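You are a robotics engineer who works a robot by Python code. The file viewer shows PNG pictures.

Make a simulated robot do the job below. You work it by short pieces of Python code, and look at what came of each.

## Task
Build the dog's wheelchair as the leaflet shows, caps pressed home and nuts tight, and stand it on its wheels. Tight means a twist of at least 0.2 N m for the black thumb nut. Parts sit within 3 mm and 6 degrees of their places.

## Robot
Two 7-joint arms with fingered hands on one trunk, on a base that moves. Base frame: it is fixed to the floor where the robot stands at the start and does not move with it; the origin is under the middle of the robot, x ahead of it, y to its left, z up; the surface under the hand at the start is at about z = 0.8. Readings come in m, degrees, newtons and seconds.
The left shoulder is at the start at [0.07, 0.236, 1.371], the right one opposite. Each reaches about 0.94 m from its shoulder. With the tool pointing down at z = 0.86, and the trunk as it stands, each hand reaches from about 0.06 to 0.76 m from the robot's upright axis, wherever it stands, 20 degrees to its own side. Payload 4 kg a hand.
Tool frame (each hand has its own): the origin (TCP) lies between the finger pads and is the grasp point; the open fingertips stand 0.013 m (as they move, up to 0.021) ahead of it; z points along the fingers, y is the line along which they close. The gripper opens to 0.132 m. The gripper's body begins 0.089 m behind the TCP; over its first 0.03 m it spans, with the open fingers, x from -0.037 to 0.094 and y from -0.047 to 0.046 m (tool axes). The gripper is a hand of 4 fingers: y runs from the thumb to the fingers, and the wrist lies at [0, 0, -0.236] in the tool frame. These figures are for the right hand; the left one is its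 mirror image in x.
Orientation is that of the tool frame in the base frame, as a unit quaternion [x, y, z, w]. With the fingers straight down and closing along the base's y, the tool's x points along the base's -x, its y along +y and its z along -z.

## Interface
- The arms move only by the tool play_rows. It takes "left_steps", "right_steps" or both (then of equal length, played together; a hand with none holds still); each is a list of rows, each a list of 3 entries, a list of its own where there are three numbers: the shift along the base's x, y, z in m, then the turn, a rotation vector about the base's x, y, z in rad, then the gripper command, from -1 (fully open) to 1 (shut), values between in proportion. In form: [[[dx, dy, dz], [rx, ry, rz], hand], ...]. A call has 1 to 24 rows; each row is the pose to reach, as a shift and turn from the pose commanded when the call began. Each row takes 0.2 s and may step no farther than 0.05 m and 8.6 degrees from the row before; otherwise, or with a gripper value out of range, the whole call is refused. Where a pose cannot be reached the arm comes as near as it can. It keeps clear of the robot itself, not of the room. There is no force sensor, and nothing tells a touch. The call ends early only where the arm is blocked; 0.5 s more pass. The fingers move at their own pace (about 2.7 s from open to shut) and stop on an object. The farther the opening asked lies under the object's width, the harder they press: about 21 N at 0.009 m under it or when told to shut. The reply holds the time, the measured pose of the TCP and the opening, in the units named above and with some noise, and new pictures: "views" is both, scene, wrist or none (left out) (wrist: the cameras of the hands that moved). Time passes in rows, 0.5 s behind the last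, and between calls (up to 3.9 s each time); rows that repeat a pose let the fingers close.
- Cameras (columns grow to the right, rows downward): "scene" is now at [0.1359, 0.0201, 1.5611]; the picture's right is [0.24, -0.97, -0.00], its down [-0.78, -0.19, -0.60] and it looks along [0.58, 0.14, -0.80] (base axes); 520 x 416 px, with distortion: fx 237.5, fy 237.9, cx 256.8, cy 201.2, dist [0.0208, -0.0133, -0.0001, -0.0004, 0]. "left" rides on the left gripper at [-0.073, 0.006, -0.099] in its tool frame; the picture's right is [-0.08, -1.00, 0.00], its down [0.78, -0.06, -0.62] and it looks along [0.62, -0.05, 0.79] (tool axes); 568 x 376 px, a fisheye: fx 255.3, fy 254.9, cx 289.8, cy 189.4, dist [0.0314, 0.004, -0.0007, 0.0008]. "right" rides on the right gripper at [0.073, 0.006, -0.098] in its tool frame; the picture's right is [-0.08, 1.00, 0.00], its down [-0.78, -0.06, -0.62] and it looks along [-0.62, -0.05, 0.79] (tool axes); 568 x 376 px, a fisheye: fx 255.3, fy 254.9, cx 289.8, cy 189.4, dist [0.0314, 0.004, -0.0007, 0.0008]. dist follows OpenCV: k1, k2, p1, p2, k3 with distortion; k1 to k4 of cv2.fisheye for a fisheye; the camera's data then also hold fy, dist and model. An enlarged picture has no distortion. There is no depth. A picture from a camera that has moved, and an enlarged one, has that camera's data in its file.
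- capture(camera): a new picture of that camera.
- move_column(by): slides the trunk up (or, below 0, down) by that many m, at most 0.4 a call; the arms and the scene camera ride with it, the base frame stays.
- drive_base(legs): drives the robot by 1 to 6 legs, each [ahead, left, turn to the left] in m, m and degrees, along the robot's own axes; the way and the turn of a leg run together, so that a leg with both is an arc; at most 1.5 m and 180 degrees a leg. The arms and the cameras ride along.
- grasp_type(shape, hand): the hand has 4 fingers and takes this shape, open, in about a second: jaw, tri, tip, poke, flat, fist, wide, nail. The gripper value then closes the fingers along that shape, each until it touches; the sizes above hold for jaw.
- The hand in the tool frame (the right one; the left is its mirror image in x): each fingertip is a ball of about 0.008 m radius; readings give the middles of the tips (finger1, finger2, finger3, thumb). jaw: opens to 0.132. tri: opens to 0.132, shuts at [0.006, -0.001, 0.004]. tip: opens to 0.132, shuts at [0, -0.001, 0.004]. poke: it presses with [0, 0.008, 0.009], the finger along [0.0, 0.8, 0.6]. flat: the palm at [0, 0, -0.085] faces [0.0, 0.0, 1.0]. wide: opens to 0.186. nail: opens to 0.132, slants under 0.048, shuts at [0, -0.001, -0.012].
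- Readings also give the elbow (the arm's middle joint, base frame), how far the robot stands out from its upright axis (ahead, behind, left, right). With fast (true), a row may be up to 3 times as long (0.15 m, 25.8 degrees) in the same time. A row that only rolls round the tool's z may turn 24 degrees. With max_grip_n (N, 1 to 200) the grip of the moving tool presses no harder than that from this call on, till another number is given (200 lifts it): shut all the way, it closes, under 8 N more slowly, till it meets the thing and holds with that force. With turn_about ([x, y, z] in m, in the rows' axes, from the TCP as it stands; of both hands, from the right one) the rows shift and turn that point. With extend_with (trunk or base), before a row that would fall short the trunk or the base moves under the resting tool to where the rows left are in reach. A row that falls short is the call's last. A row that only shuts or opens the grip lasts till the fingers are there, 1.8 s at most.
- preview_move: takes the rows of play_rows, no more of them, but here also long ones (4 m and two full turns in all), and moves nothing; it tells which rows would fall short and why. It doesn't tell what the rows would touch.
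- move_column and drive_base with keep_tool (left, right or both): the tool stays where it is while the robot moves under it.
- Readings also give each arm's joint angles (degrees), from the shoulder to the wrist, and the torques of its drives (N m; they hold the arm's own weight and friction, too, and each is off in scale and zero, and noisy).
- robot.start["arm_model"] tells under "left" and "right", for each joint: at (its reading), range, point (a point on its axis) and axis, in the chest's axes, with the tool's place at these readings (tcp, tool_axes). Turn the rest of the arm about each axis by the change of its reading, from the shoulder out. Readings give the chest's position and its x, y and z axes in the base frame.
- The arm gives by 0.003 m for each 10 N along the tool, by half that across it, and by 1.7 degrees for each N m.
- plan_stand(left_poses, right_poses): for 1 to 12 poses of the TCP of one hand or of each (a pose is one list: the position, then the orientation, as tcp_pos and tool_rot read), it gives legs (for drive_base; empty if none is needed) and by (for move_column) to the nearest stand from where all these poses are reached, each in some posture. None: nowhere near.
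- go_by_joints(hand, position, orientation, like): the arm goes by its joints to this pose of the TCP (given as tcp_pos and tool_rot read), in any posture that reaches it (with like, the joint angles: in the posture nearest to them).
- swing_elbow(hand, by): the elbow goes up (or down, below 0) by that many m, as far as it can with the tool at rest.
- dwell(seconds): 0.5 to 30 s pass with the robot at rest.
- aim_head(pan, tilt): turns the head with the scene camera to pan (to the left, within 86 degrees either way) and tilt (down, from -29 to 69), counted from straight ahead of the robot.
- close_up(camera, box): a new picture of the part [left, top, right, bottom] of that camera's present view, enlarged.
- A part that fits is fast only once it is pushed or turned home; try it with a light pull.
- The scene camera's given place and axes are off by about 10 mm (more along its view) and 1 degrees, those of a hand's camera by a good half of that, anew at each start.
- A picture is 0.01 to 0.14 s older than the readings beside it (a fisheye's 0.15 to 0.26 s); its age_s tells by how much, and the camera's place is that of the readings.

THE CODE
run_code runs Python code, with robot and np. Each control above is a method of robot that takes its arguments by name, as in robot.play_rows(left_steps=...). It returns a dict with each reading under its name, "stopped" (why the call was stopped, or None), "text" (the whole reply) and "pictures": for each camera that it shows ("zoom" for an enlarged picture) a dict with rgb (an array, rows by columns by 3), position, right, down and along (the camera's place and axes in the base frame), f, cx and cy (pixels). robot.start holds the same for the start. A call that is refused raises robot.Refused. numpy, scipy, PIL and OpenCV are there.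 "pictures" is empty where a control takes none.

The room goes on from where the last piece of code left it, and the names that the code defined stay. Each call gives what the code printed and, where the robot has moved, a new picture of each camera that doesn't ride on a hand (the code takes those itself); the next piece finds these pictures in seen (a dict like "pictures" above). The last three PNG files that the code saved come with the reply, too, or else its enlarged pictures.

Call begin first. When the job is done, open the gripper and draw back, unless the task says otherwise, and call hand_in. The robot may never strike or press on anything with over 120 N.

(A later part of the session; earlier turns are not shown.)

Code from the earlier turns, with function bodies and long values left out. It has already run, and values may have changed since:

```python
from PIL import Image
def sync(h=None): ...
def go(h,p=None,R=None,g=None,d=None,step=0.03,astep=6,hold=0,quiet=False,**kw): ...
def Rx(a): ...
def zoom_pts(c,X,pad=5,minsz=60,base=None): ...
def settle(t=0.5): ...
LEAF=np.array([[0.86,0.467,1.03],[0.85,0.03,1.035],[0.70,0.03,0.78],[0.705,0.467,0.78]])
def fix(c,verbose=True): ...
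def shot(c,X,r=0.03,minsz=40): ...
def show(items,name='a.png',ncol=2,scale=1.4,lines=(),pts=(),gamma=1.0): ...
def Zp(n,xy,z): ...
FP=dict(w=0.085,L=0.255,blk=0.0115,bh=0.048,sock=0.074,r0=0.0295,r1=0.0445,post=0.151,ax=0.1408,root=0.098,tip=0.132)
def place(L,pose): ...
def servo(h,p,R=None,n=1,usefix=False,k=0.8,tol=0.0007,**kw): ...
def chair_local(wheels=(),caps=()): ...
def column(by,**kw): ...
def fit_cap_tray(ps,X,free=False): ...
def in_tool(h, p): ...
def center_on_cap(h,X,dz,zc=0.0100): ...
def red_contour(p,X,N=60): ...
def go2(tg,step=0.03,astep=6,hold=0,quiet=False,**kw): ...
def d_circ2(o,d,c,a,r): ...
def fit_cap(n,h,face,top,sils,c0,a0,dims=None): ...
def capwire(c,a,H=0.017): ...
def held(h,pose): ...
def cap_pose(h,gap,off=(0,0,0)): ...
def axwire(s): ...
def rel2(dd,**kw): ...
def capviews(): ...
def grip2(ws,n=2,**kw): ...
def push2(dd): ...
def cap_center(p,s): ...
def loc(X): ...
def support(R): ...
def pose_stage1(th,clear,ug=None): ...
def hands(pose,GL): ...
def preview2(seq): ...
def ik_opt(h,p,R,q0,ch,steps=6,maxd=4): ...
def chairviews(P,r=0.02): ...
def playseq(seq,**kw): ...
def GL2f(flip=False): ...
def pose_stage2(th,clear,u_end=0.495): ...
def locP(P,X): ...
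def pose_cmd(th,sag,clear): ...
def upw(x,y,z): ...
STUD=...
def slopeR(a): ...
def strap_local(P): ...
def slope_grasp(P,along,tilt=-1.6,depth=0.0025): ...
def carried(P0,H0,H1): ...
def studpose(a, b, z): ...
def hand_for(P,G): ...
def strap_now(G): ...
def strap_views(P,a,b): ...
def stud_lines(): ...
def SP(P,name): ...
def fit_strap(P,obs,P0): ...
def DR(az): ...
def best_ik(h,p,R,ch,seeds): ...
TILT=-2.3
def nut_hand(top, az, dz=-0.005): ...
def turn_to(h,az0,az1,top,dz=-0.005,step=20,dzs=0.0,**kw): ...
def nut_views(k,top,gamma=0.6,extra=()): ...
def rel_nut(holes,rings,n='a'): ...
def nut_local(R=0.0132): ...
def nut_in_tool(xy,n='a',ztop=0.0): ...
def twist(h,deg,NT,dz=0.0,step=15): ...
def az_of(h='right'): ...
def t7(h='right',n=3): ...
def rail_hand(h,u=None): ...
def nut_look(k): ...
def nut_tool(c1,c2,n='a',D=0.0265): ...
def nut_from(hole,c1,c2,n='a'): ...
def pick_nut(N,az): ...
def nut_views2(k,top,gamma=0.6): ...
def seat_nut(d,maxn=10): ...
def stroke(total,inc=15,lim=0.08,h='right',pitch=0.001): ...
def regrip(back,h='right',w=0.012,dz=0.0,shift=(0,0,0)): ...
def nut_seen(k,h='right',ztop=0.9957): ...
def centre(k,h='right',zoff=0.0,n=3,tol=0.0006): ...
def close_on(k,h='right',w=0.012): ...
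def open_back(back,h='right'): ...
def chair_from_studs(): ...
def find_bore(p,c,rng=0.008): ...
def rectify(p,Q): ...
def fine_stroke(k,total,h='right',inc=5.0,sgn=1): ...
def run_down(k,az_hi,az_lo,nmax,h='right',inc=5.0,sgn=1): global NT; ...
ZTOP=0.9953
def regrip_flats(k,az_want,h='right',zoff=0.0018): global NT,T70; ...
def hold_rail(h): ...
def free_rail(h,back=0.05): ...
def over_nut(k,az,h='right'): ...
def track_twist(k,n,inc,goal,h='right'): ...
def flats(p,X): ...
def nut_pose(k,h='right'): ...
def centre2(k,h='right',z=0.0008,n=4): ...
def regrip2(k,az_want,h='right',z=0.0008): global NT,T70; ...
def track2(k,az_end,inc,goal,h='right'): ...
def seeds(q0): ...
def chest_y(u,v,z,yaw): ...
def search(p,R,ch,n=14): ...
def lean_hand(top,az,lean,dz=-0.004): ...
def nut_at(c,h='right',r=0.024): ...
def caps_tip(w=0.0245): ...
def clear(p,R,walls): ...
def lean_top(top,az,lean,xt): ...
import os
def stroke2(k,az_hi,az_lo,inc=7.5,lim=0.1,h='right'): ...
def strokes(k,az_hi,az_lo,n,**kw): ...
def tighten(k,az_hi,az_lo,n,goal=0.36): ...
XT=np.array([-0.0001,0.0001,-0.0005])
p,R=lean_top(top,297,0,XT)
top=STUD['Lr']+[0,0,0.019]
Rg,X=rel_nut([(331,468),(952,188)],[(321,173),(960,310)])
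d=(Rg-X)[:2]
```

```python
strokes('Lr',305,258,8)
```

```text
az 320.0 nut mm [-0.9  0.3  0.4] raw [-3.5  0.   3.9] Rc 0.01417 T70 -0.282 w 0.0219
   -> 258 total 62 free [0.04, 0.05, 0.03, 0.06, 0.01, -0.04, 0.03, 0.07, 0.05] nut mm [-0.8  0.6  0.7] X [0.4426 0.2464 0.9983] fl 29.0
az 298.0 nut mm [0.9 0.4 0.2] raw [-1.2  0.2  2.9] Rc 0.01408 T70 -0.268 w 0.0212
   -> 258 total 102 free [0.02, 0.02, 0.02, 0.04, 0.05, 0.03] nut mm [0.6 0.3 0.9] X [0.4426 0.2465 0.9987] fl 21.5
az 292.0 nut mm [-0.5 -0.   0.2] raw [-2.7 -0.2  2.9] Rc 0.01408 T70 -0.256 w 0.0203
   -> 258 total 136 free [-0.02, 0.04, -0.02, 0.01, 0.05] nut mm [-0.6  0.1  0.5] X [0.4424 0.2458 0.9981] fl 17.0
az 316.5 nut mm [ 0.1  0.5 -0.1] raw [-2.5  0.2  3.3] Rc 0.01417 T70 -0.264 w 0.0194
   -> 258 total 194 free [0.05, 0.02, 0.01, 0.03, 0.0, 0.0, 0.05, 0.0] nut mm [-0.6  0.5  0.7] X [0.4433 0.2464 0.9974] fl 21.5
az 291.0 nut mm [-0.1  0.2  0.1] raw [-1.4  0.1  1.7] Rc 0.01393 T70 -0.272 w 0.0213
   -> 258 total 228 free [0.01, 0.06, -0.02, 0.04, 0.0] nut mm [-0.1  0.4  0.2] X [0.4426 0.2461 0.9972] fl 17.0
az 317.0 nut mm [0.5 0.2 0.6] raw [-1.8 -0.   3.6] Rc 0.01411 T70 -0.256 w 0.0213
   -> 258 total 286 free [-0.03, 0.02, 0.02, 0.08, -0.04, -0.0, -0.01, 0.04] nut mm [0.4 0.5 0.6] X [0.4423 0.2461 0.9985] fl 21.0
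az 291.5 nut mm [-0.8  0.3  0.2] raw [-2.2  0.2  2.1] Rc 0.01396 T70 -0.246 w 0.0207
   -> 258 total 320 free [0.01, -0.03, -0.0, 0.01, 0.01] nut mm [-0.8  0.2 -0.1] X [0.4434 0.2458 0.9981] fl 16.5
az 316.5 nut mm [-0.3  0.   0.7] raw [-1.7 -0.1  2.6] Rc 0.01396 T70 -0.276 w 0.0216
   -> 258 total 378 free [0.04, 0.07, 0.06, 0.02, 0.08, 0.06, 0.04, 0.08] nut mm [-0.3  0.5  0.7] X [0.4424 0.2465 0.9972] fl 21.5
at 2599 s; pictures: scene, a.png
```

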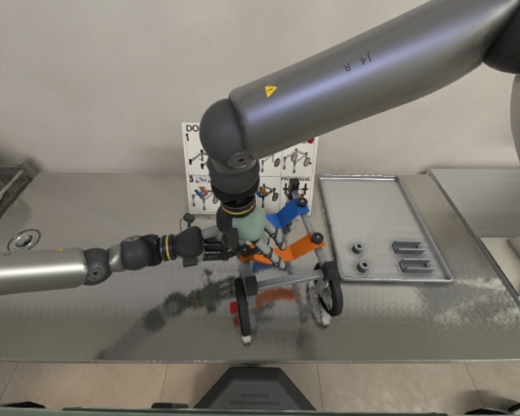

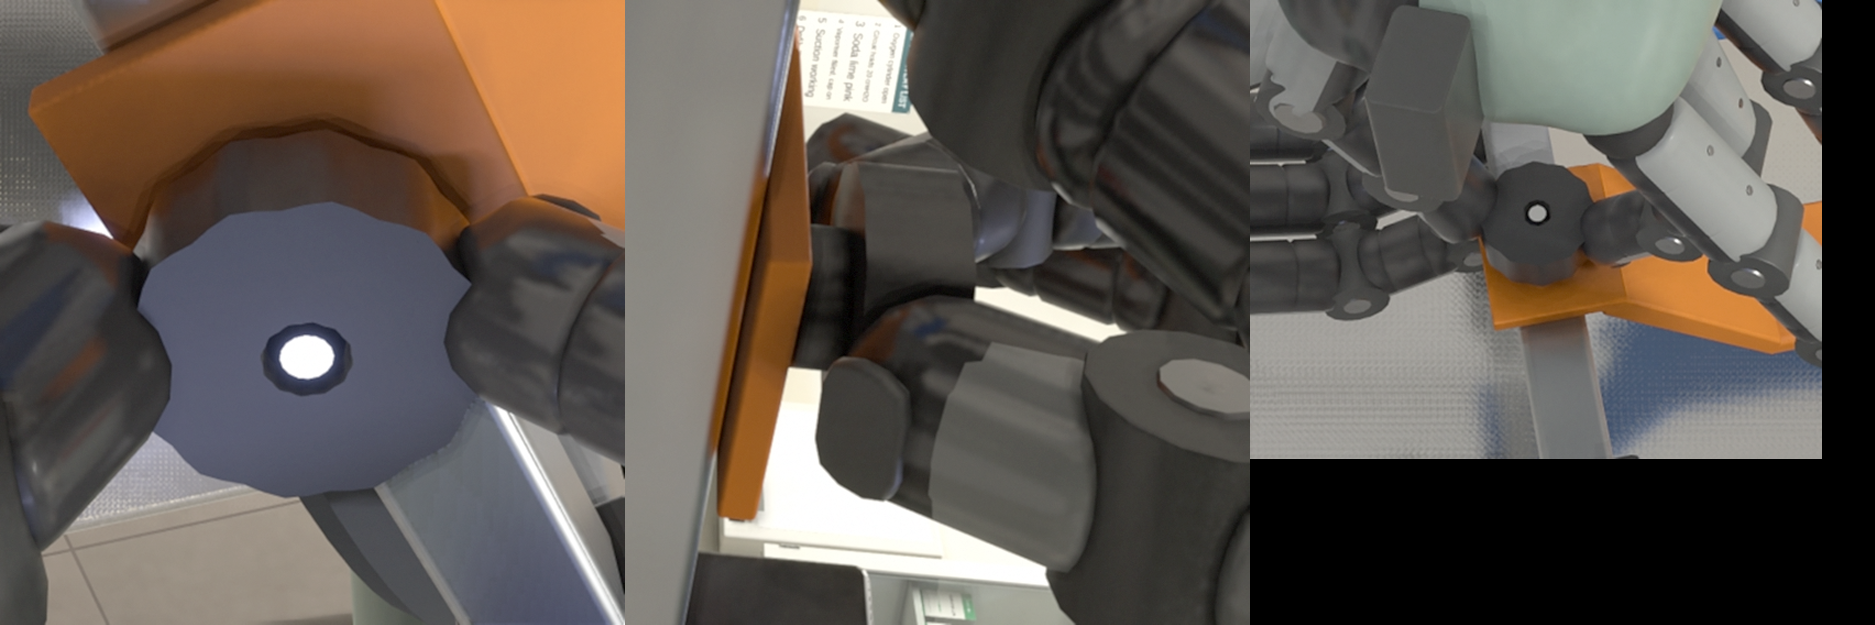

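```python
strokes('Lr',310,258,12,lim=0.13)
```

```text
az 321.5 nut mm [-1.4  0.2 -0.2] raw [-3.9 -0.   3. ] Rc 0.01414 T70 -0.268 w 0.0226
   -> 258 total 442 free [-0.0, 0.04, 0.05, 0.01, -0.0, -0.01, 0.06, -0.0, 0.05] nut mm [-2.8  0.3  1.1] X [0.4433 0.246  0.9979] fl 20.0
az 320.0 nut mm [ 0.1 -0.   0.5] raw [-1.5 -0.2  2.6] Rc 0.01399 T70 -0.268 w 0.022
   -> 258 total 504 free [-0.0, 0.06, 0.04, 0.03, 0.05, 0.02, 0.04, 0.08, 0.02] nut mm [-0.5  0.1  0.9] X [0.4421 0.2472 0.9961] fl 16.5
az 316.5 nut mm [-0.   0.2  0.6] raw [-1.   0.1  1.9] Rc 0.01387 T70 -0.258 w 0.0204
   -> 258 total 562 free [-0.03, 0.03, -0.02, 0.03, 0.04, 0.04, 0.02, -0.01] nut mm [-0.4  0.2  1.6] X [0.4435 0.2469 0.9972] fl 21.5
az 321.5 nut mm [0.3 0.4 0. ] raw [-0.8  0.3  1.5] Rc 0.0139 T70 -0.276 w 0.0218
   -> 258 total 626 free [0.01, 0.06, 0.03, -0.0, 0.02, 0.06, 0.07, 0.04, 0.01] nut mm [-0.3  0.4  0.1] X [0.4433 0.2464 0.997 ] fl 29.5
az 299.0 nut mm [-0.3 -0.2  0.5] raw [-1.7 -0.3  2.4] Rc 0.01396 T70 -0.248 w 0.021
   -> 258 total 667 free [0.01, 0.04, 0.03, -0.01, -0.02, 0.04] nut mm [-0.1  0.   0.3] X [0.4429 0.2468 0.997 ] fl 21.5
az 321.0 nut mm [-1.5  0.4  0.3] raw [-2.8  0.3  2. ] Rc 0.01393 T70 -0.266 w 0.0216
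   -> 258 total 730 free [0.03, -0.01, 0.02, 0.03, 0.01, 0.05, 0.05, 0.0, 0.07] nut mm [-2.1 -0.2  0.9] X [0.4426 0.2452 0.997 ] fl 20.5
az 321.0 nut mm [0.1 0.5 1. ] raw [-1.3  0.4  2.9] Rc 0.01396 T70 -0.258 w 0.022
   -> 258 total 793 free [-0.03, -0.0, 0.05, 0.04, 0.06, 0.02, 0.01, 0.04, -0.0] nut mm [0.  0.7 1.1] X [0.4431 0.2468 0.9968] fl 16.5
az 316.5 nut mm [ 0.4 -0.   0.5] raw [-1.2 -0.2  2.6] Rc 0.01399 T70 -0.254 w 0.0197
   -> 258 total 852 free [-0.05, -0.04, 0.0, 0.05, 0.01, -0.02, 0.02, 0.0] nut mm [0.5 0.1 0.7] X [0.443  0.2458 0.9963] fl 21.0
az 321.5 nut mm [-0.6 -0.2  0.4] raw [-0.6 -0.2  0.3] Rc 0.01369 T70 -0.262 w 0.0219
   -> 258 total 915 free [0.0, 0.06, 0.03, 0.05, 0.05, 0.03, 0.05, 0.04, -0.02] nut mm [-0.8 -0.6  0.3] X [0.4438 0.2462 0.9963] fl 26.0
az 295.5 nut mm [0.2 0.1 0.9] raw [-0.4 -0.   1.7] Rc 0.01381 T70 -0.254 w 0.0201
   -> 258 total 952 free [0.06, 0.05, 0.0, 0.02, 0.05] nut mm [0.3 0.3 0.9] X [0.4425 0.246  0.9961] fl 21.5
az 321.0 nut mm [-0.8  0.5  0.7] raw [-1.2  0.5  1.3] Rc 0.01378 T70 -0.278 w 0.0225
   -> 258 total 1016 free [0.01, -0.0, 0.07, 0.04, 0.04, -0.02, 0.08, 0.07, 0.07] nut mm [-0.5  0.4  0.1] X [0.4433 0.2463 0.9959] fl 0.0
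az 300.0 nut mm [ 0.4  0.3 -0.2] raw [-0.8  0.1  1.4] Rc 0.01393 T70 -0.264 w 0.0223
   -> 258 total 1058 free [0.03, 0.03, 0.01, 0.05, 0.02, 0.07] nut mm [0.5 0.3 0.3] X [0.4428 0.2461 0.997 ] fl 21.5
at 2801 s; pictures: scene, a.png
```

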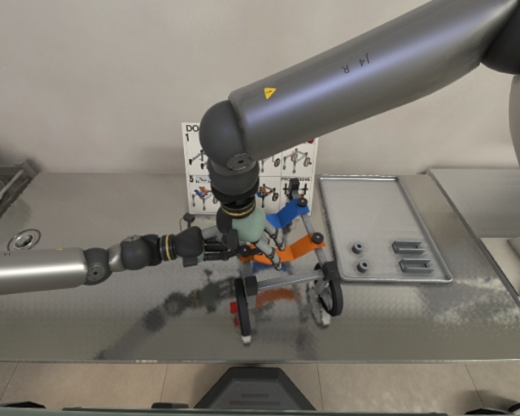

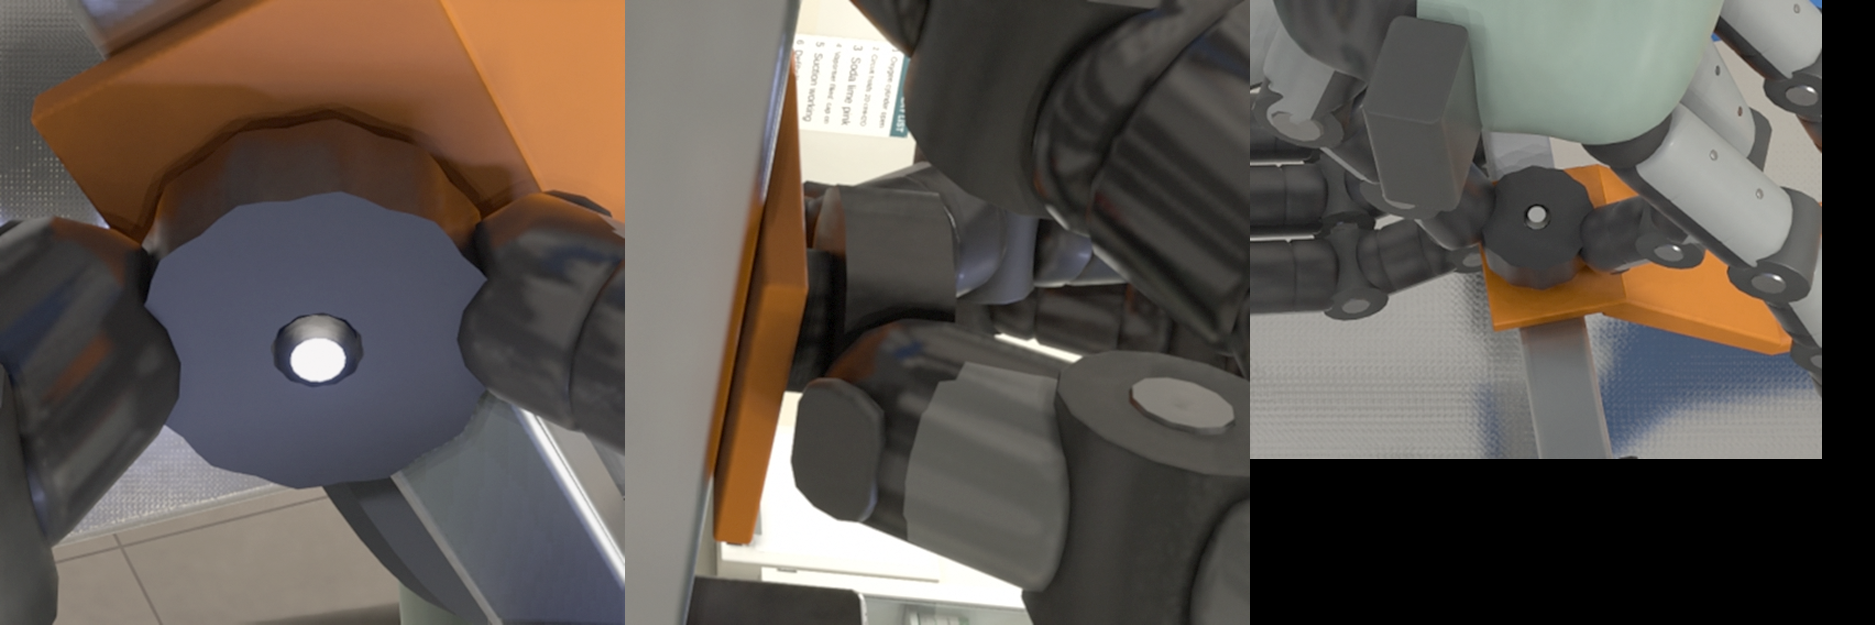

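```python
st=strokes('Lr',303,262,8,inc=6.0,lim=0.13)
```

```text
az 292.0 nut mm [-0.6 -0.1  0.8] raw [-1.2 -0.2  1.6] Rc 0.01381 T70 -0.268 w 0.0205
   -> 262 total 1088 free [0.01, 0.04, 0.05, 0.02, 0.08] nut mm [-0.8  0.   0.5] X [0.4433 0.2463 0.9957] fl 22.0
az 291.5 nut mm [-0.5  0.7  0.3] raw [-1.1  0.6  1.1] Rc 0.01381 T70 -0.268 w 0.0211
   -> 262 total 1117 free [0.07, 0.02, 0.02, 0.05, 0.08] nut mm [-0.1  0.6  0.3] X [0.4433 0.2461 0.9961] fl 6.5
az 306.5 nut mm [-0.1  0.8  0.4] raw [-1.1  0.7  1.6] Rc 0.01387 T70 -0.268 w 0.0194
   -> 262 total 1162 free [0.06, 0.07, 0.07, 0.08, 0.07, 0.09, 0.08, 0.1] nut mm [-0.4  0.7  0.2] X [0.4441 0.2456 0.9965] fl 27.5
az 298.0 nut mm [ 0.5  0.1 -0.2] raw [-0.6 -0.   1.3] Rc 0.0139 T70 -0.26 w 0.0196
   -> 262 total 1198 free [0.03, 0.1, 0.09, 0.1, 0.07, 0.12] nut mm [ 0.4  0.3 -0.2] X [0.4437 0.2467 0.9967] fl 23.0
az 294.5 nut mm [0.5 0.3 0.1] raw [-0.4  0.2  1.4] Rc 0.01387 T70 -0.25 w 0.0219
   -> 262 total 1230 free [-0.06, 0.04, 0.09, 0.09, 0.1, 0.09] nut mm [ 0.5 -0.   0.2] X [0.4442 0.2463 0.9965] fl 11.5
az 312.0 nut mm [-0.   0.4  0.3] raw [-0.9  0.3  1.6] Rc 0.01387 T70 -0.264 w 0.0214
   -> 294 total 1248 torque [0.07, 0.12, 0.14] nut mm [-0.2  0.3  0.7] X [0.4431 0.2467 0.9954] fl 0.5
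at 2913 s; pictures: scene, a.png
```

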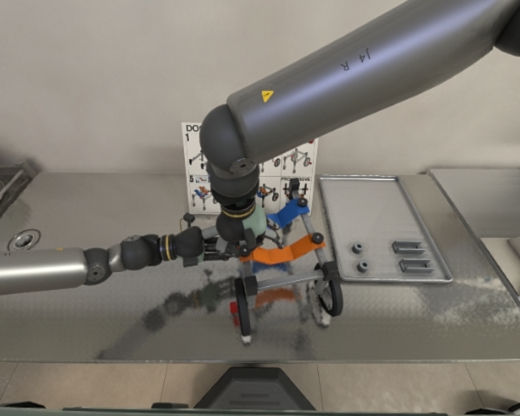

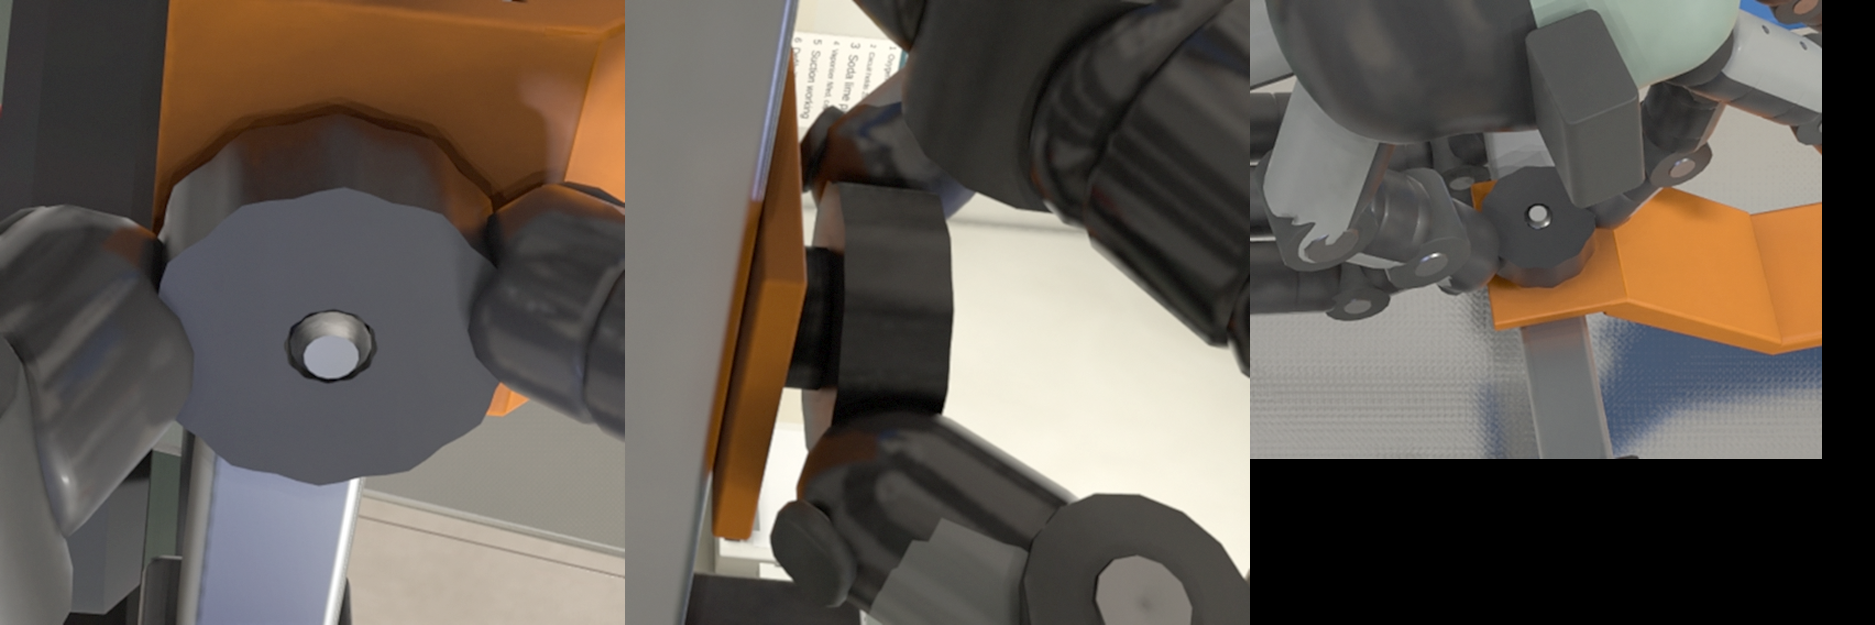

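```python
tighten('Lr',305,262,5,goal=0.335)
```

```text
az 301.5 nut mm [-0.6  0.5  0.5] raw [-1.1  0.5  1.1] Rc 0.01378 T70 -0.27 w 0.0212
 (az,T,nut turn) [(296, 0.11, 2), (290, 0.21, 6), (286, 0.15, 10), (280, 0.18, 16), (274, 0.16, 20), (268, 0.16, 26), (262, 0.18, 32)] nut mm [-1.   0.6  0.5] True
az 302.0 nut mm [-0.3  0.4 -0.1] raw [-0.8  0.3  0.5] Rc 0.01378 T70 -0.264 w 0.0215
 (az,T,nut turn) [(296, 0.15, 4), (290, 0.18, 9), (284, 0.17, 15), (278, 0.21, 20), (274, 0.2, 24), (270, 0.22, 28), (266, 0.21, 32), (262, 0.22, 36)] nut mm [-0.1  0.7  0.5] True
az 297.5 nut mm [-0.7 -0.1  0.6] raw [-1.3 -0.2  1.4] Rc 0.01381 T70 -0.26 w 0.0227
 (az,T,nut turn) [(292, 0.04, 0), (286, 0.02, 1), (280, 0.11, 0), (274, 0.11, 1), (268, 0.24, 2), (264, 0.22, 6), (262, 0.23, 8)] nut mm [0.2 0.1 0.3] True
az 292.0 nut mm [-0.2  0.1  0.7] raw [-0.8 -0.   1.5] Rc 0.01381 T70 -0.28 w 0.0226
 (az,T,nut turn) [(286, 0.05, 0), (280, 0.04, 0), (274, 0.11, 0), (268, 0.17, 1), (262, 0.26, 2)] nut mm [0.2 0.6 1. ] True
az 291.5 nut mm [0.4 0.7 0.1] raw [-0.9  0.6  1.8] Rc 0.01393 T70 -0.262 w 0.0219
 (az,T,nut turn) [(286, -0.01, 0), (280, 0.03, 0), (274, 0.15, 0), (268, 0.14, 0), (262, 0.25, 2)] nut mm [-0.   0.6  0.4] True
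at 3010 s; pictures: scene, a.png
```

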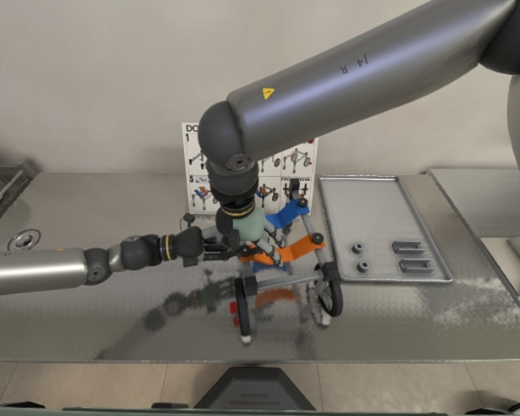

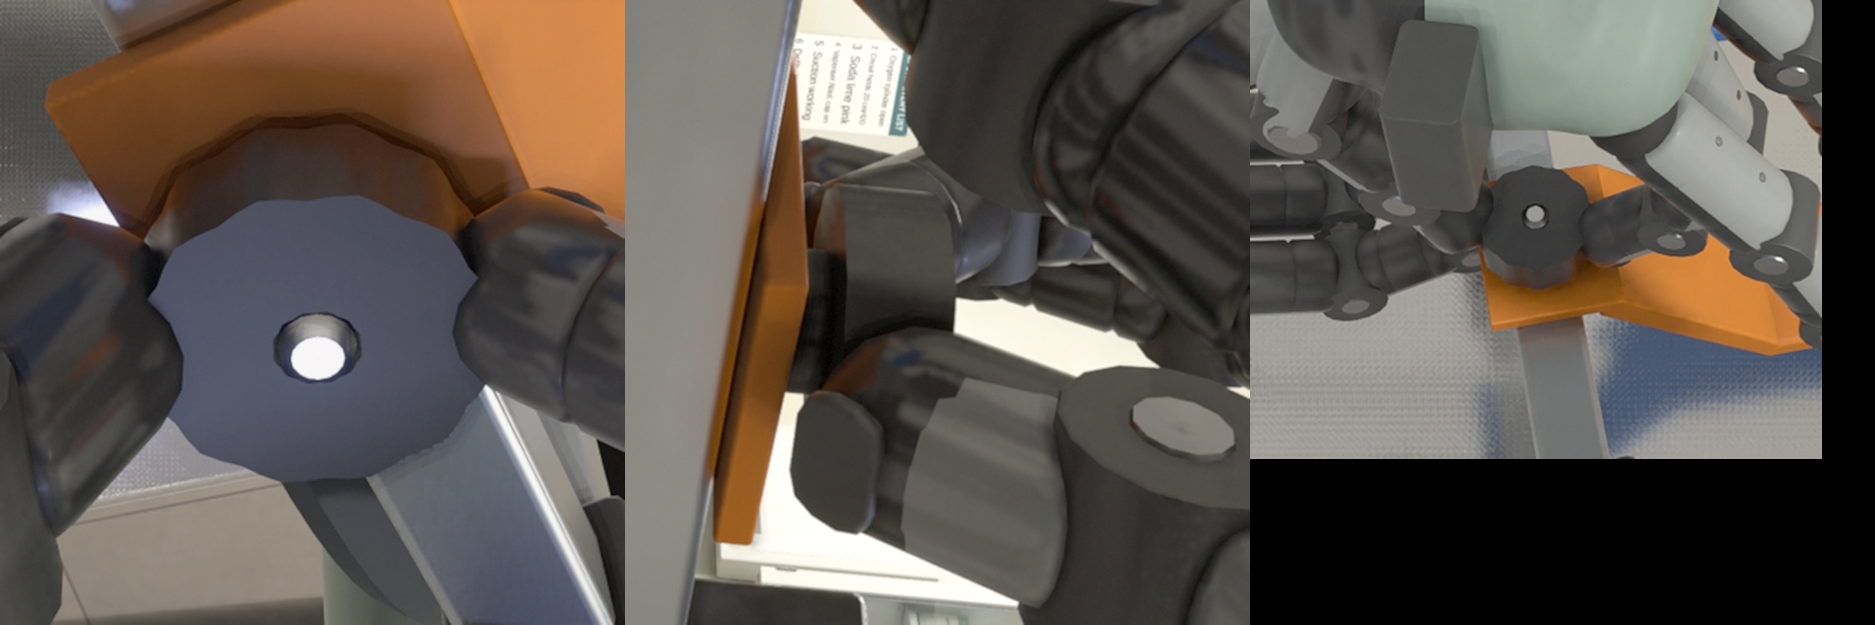

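```python
tighten('Lr',312,262,3,goal=0.335)
```

```text
az 321.5 nut mm [-0.5  0.3  0.6] raw [-1.3  0.3  1.6] Rc 0.01384 T70 -0.254 w 0.0208
 (az,T,nut turn) [(316, 0.11, 2), (310, 0.17, 2), (304, 0.19, 6), (298, 0.22, 11), (294, 0.24, 13), (290, 0.26, 16), (286, 0.28, 20), (282, 0.3, 24), (278, 0.28, 28), (274, 0.3, 31), (270, 0.26, 35), (266, 0.31, 37), (264, 0.31, 39), (262, 0.33, 39)] nut mm [-0.   0.9  1.2] True
az 314.0 nut mm [0.1 0.3 0.5] raw [-0.6  0.2  1.5] Rc 0.01384 T70 -0.246 w 0.0227
 (az,T,nut turn) [(308, 0.29, 0), (304, 0.36, 1)] nut mm [0.2 0.4 0.3] True
at 3054 s; pictures: scene, a.png
```

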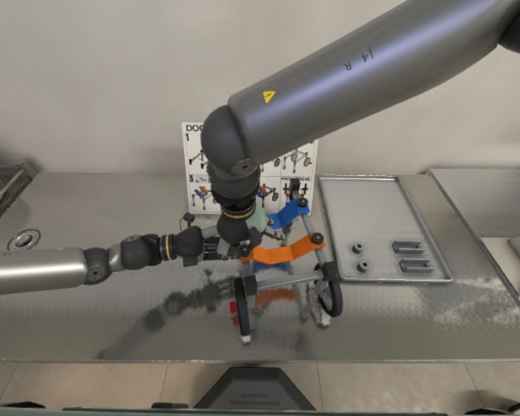

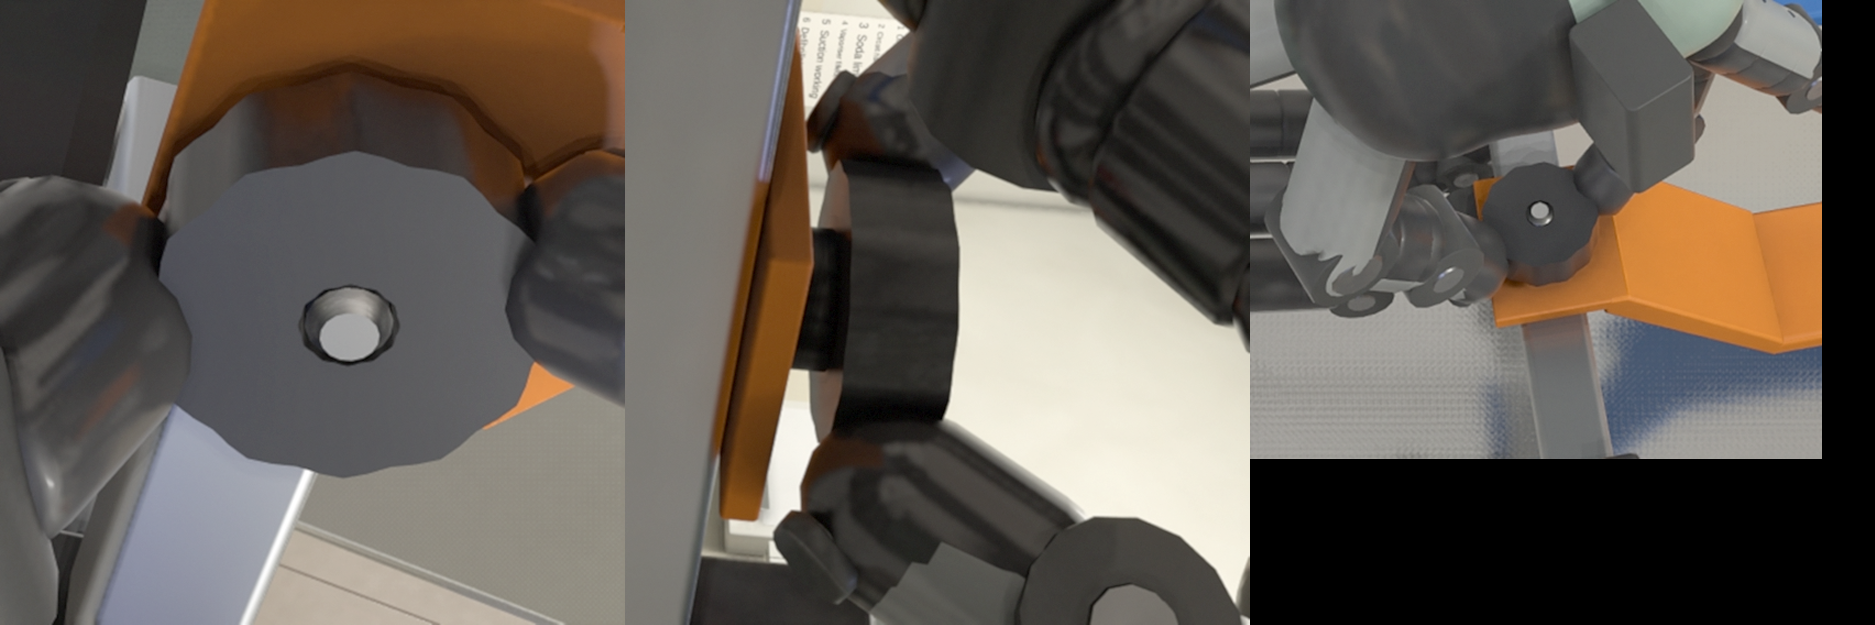

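```python
grip2({'right':0.037},n=2); go('right',d=[0,0,0.004],quiet=True); settle(); go('right',d=[0,0,0.055],step=0.015,quiet=True); settle(); sync('right')
k='Rr'; p,R=nut_hand(np.array([*STUD[k][:2],ZTOP+0.06]),300,dz=-0.004); go('right',p,R,step=0.025)
go('right',d=[0,0,-0.04],step=0.01,quiet=True); settle(); m=nut_pose(k); print(m['X'],m['xt'],m['sc'],m['fl'])
if m['sc']>0.15:
    centre2(k,z=0.008,n=2)
    m=regrip2(k,308); v,ok,m=track2(k,az_of('right')-42,5.0,0.29)
    grip2({'right':0.037},n=2); go('right',d=[0,0,0.004],quiet=True); settle()
show([m['p']],'a.png',1,1.0,gamma=0.7)
```

```text
right t 3060.5 pos [0.4809 0.0776 1.053 ] err mm [ 0.3 -1.6 -2.3] rot err [-0.1  0.2  0.2] w 0.0383 q [135.0, 27.8, -124.1, 124.1, -62.0, 25.5, -119.7]
[0.4773 0.0811 0.9965] [-0.0003 -0.0046  0.0179] 0.5200459957122803 10.0
az 310.0 nut mm [-0.1  0.3  0.2] raw [-0.6  0.2  0.8] Rc 0.01378 T70 -0.258 w 0.0216
 (az,T,nut turn) [(305, 0.01, 0), (300, 0.03, 0), (295, 0.03, 0), (290, 0.12, 0), (285, 0.16, 1), (280, 0.23, 2), (276, 0.31, 2)] nut mm [-0.2  0.5  1.2] True
at 3088 s; pictures: scene, a.png
```

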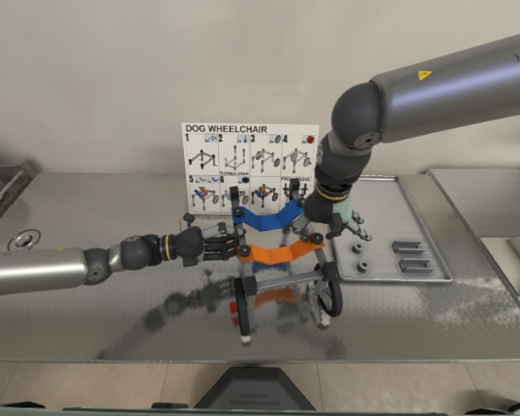

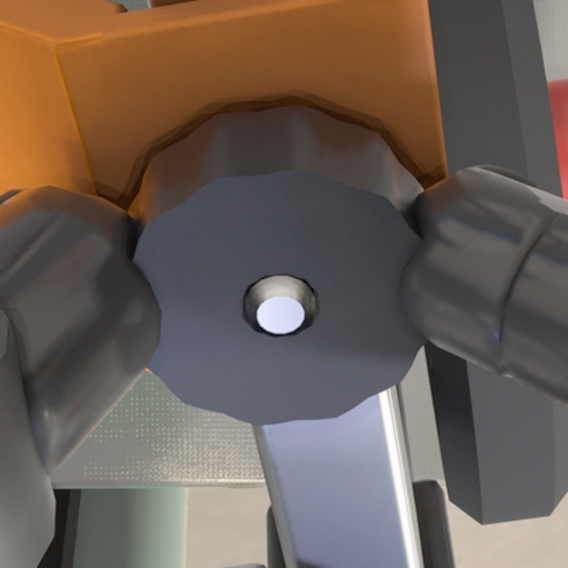

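```python
go('right',d=[0,0,0.045],step=0.015,quiet=True); settle(); sync('right')
k='Rf'; STUD[k][:2]+=[-0.002,0.0]; p,R=nut_hand(np.array([*STUD[k][:2],ZTOP+0.05]),300,dz=-0.004); go('right',p,R,step=0.025)
go('right',d=[0,0,-0.03],step=0.01,quiet=True); settle(); m=nut_pose(k); print(m['X'],m['xt'],m['sc'],m['fl'])
if m['sc']>0.15:
    centre2(k,z=0.008,n=2)
    m=regrip2(k,308); v,ok,m=track2(k,az_of('right')-42,5.0,0.29)
    grip2({'right':0.037},n=2); go('right',d=[0,0,0.004],quiet=True); settle()
    go('right',d=[0,0,0.07],step=0.015); settle(); sync('right')
show([m['p']],'a.png',1,1.0,gamma=0.7)
```

```text
right t 3091.2 pos [0.586  0.1016 1.0463] err mm [ 0.1 -1.7  1. ] rot err [-0.2 -0.1  0.2] w 0.0372 q [128.6, 17.2, -128.0, 100.2, -61.3, 30.0, -131.8]
[0.5855 0.1032 0.9971] [-0.0011 -0.0005  0.0212] 0.5283520817756653 15.5
az 315.5 nut mm [-1.2  0.2  1. ] raw [-1.8  0.1  1.8] Rc 0.01381 T70 -0.276 w 0.0211
 (az,T,nut turn) [(310, 0.06, 0), (306, 0.03, 0), (300, 0.05, 1), (296, 0.11, 0), (290, 0.17, 0), (286, 0.26, 2), (282, 0.35, 2)] nut mm [-1.   0.3  0.8] True
right t 3119.3 pos [0.5861 0.104  1.0721] err mm [0.2 2.5 2.2] rot err [-0.2 -0.5  0.1] w 0.0369 q [127.4, 18.7, -122.1, 97.8, -69.1, 30.6, -117.0]
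at 3120 s; pictures: scene, a.png
```

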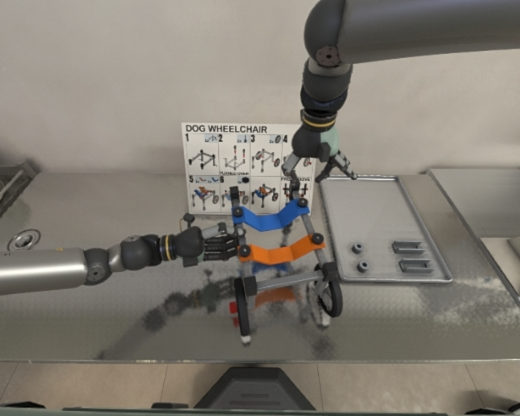

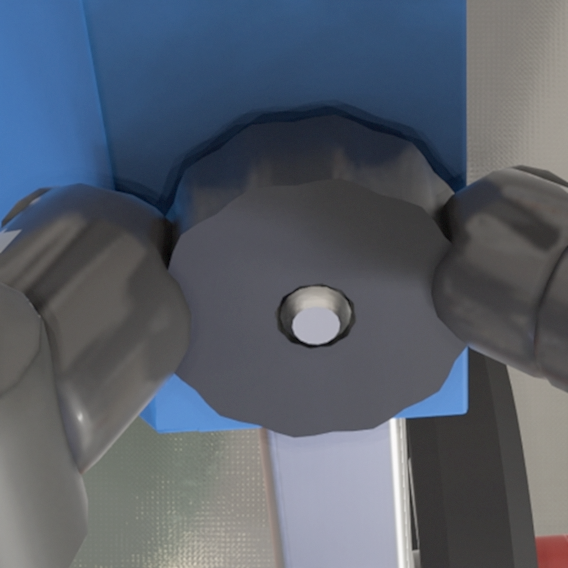

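```python
go('right',[0.56,-0.10,1.10],step=0.025,quiet=True)
sync('left'); free_rail('left',0.10); go('left',d=[0,0.02,0.04],quiet=True); settle(1.0)
fix('scene')
pics=[shot('scene',list(STUD.values()),0.03)]
show(pics,'a.png',1,2.0,lines=stud_lines(),gamma=0.8)
z=zoom_pts('scene',LEAF); Image.fromarray(z['rgb']).resize((z['rgb'].shape[1]*3,z['rgb'].shape[0]*3),Image.LANCZOS).save('b.png')
```

```text
fix scene 129 [ 0.27 -0.28  0.08] [-0.03 -0.03 -0.  ] rms 0.055
at 3128 s; pictures: scene, a.png, b.png
```

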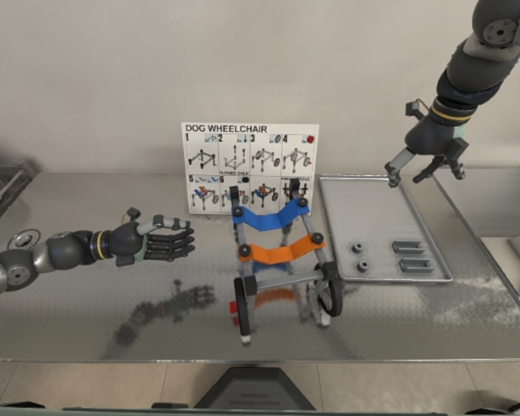

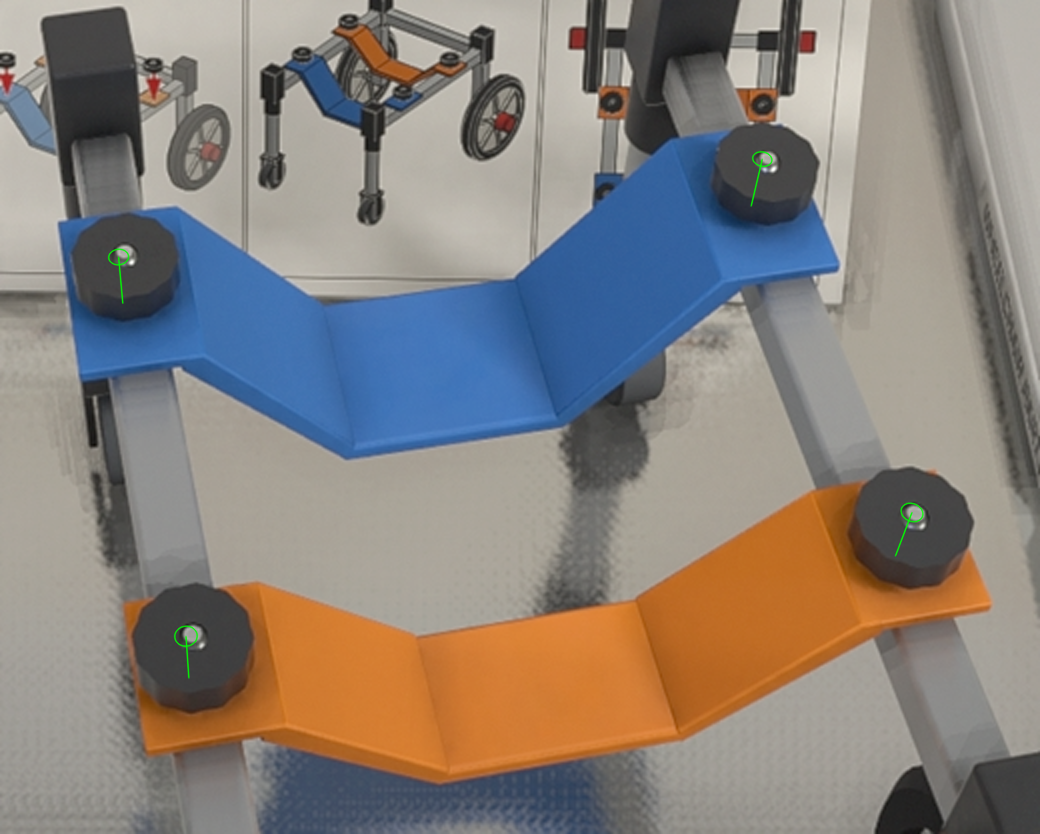

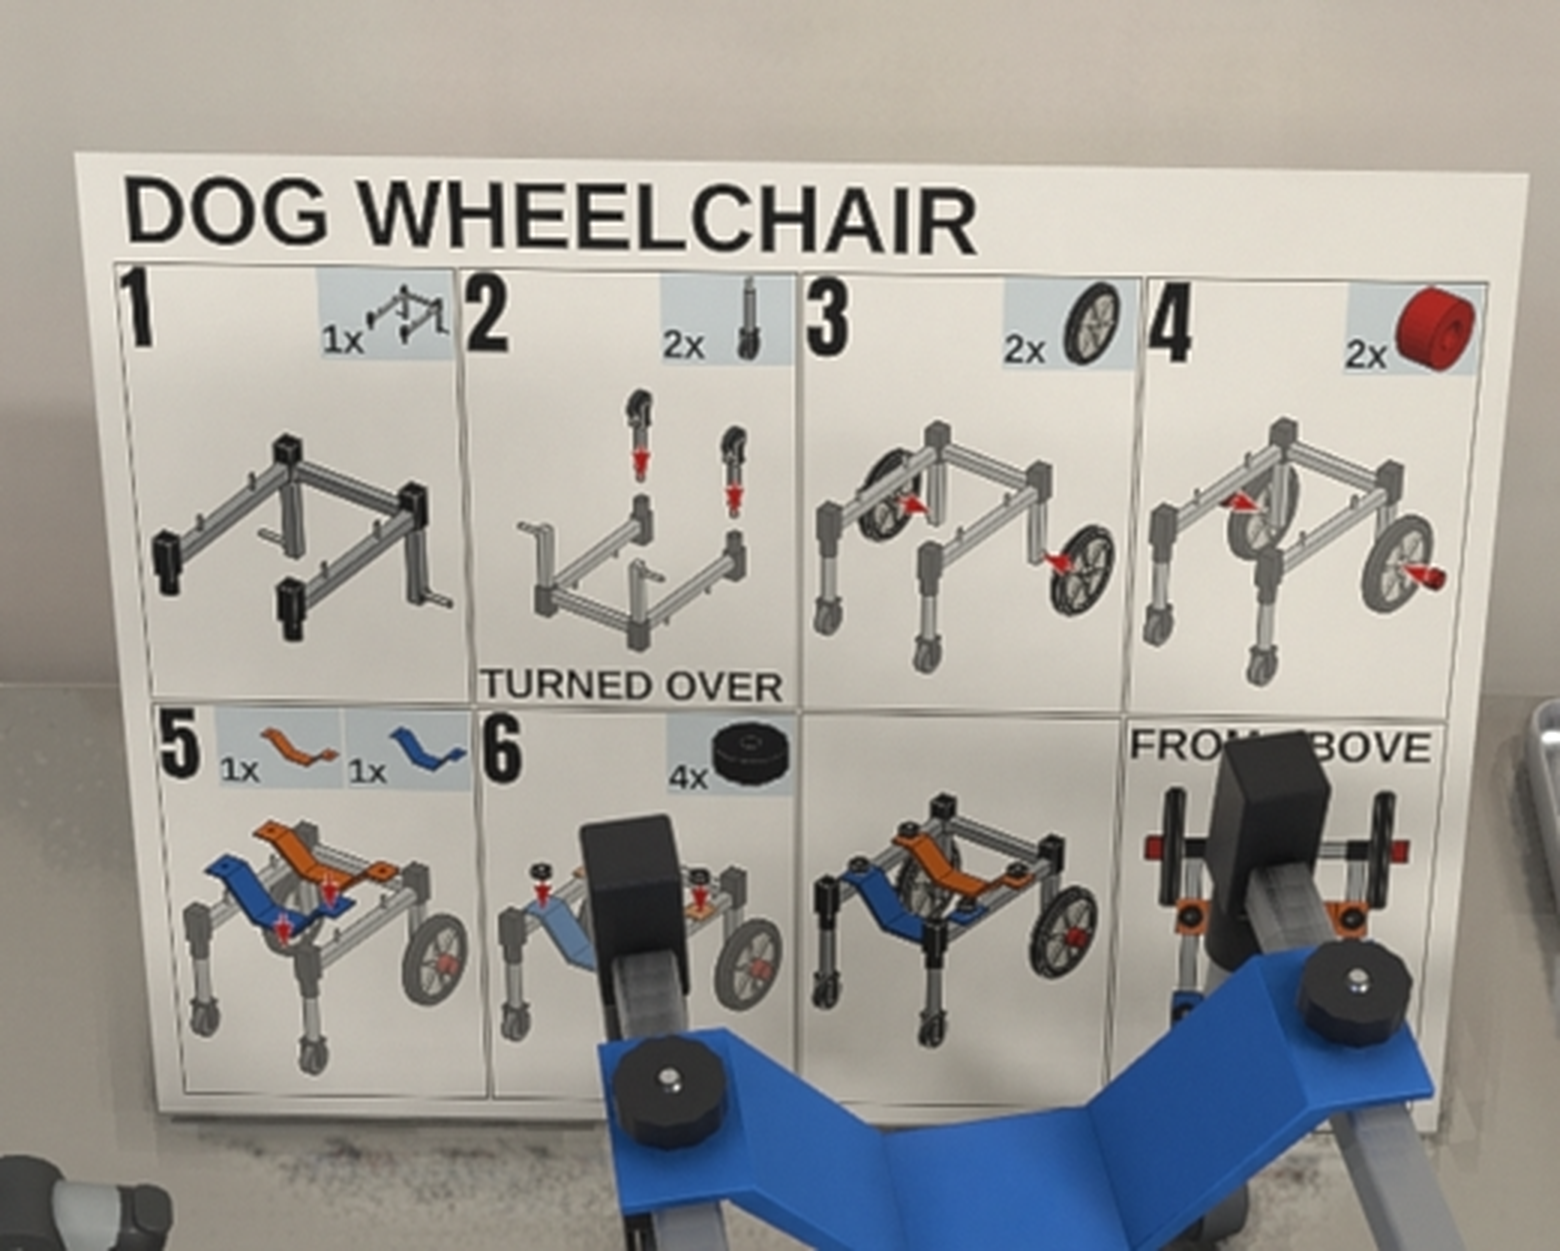

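```python
for k,xy in (('Lf',(124,253)),('Lr',(192,636)),('Rf',(767,159)),('Rr',(915,514))):
    STUD[k]=Zp('a',xy,0.9966); print(k,STUD[k])
UP,YAW=chair_from_studs(); print(UP[0],YAW)
L=place(chair_local((1,-1),(1,-1)),UP)
cl,cr=upw(0,0.125,FP['ax']),upw(0,-0.125,FP['ax']); kl,kr=upw(-0.254,0.085,0.11),upw(-0.254,-0.085,0.11); print(cl,cr,kl,kr)
pics=[shot('scene',[cl],0.035),shot('left',[cl],0.035),shot('right',[cr],0.035),shot('left',[kl,kr],0.11)]
show(pics,'a.png',2,1.3,gamma=0.8); show(pics,'b.png',2,1.3,lines=L,gamma=0.8)
```

```text
Lf [0.5504 0.2686 0.9966]
Lr [0.4422 0.2463 0.9966]
Rf [0.5849 0.102  0.9966]
Rr [0.4769 0.0797 0.9966]
[0.3866 0.1478 1.0065] 11.710394524520055
[0.3612 0.2702 0.8657] [0.4119 0.0254 0.8657] [0.618  0.2826 0.8965] [0.6525 0.1161 0.8965]
at 3128 s; pictures: a.png, b.png
```

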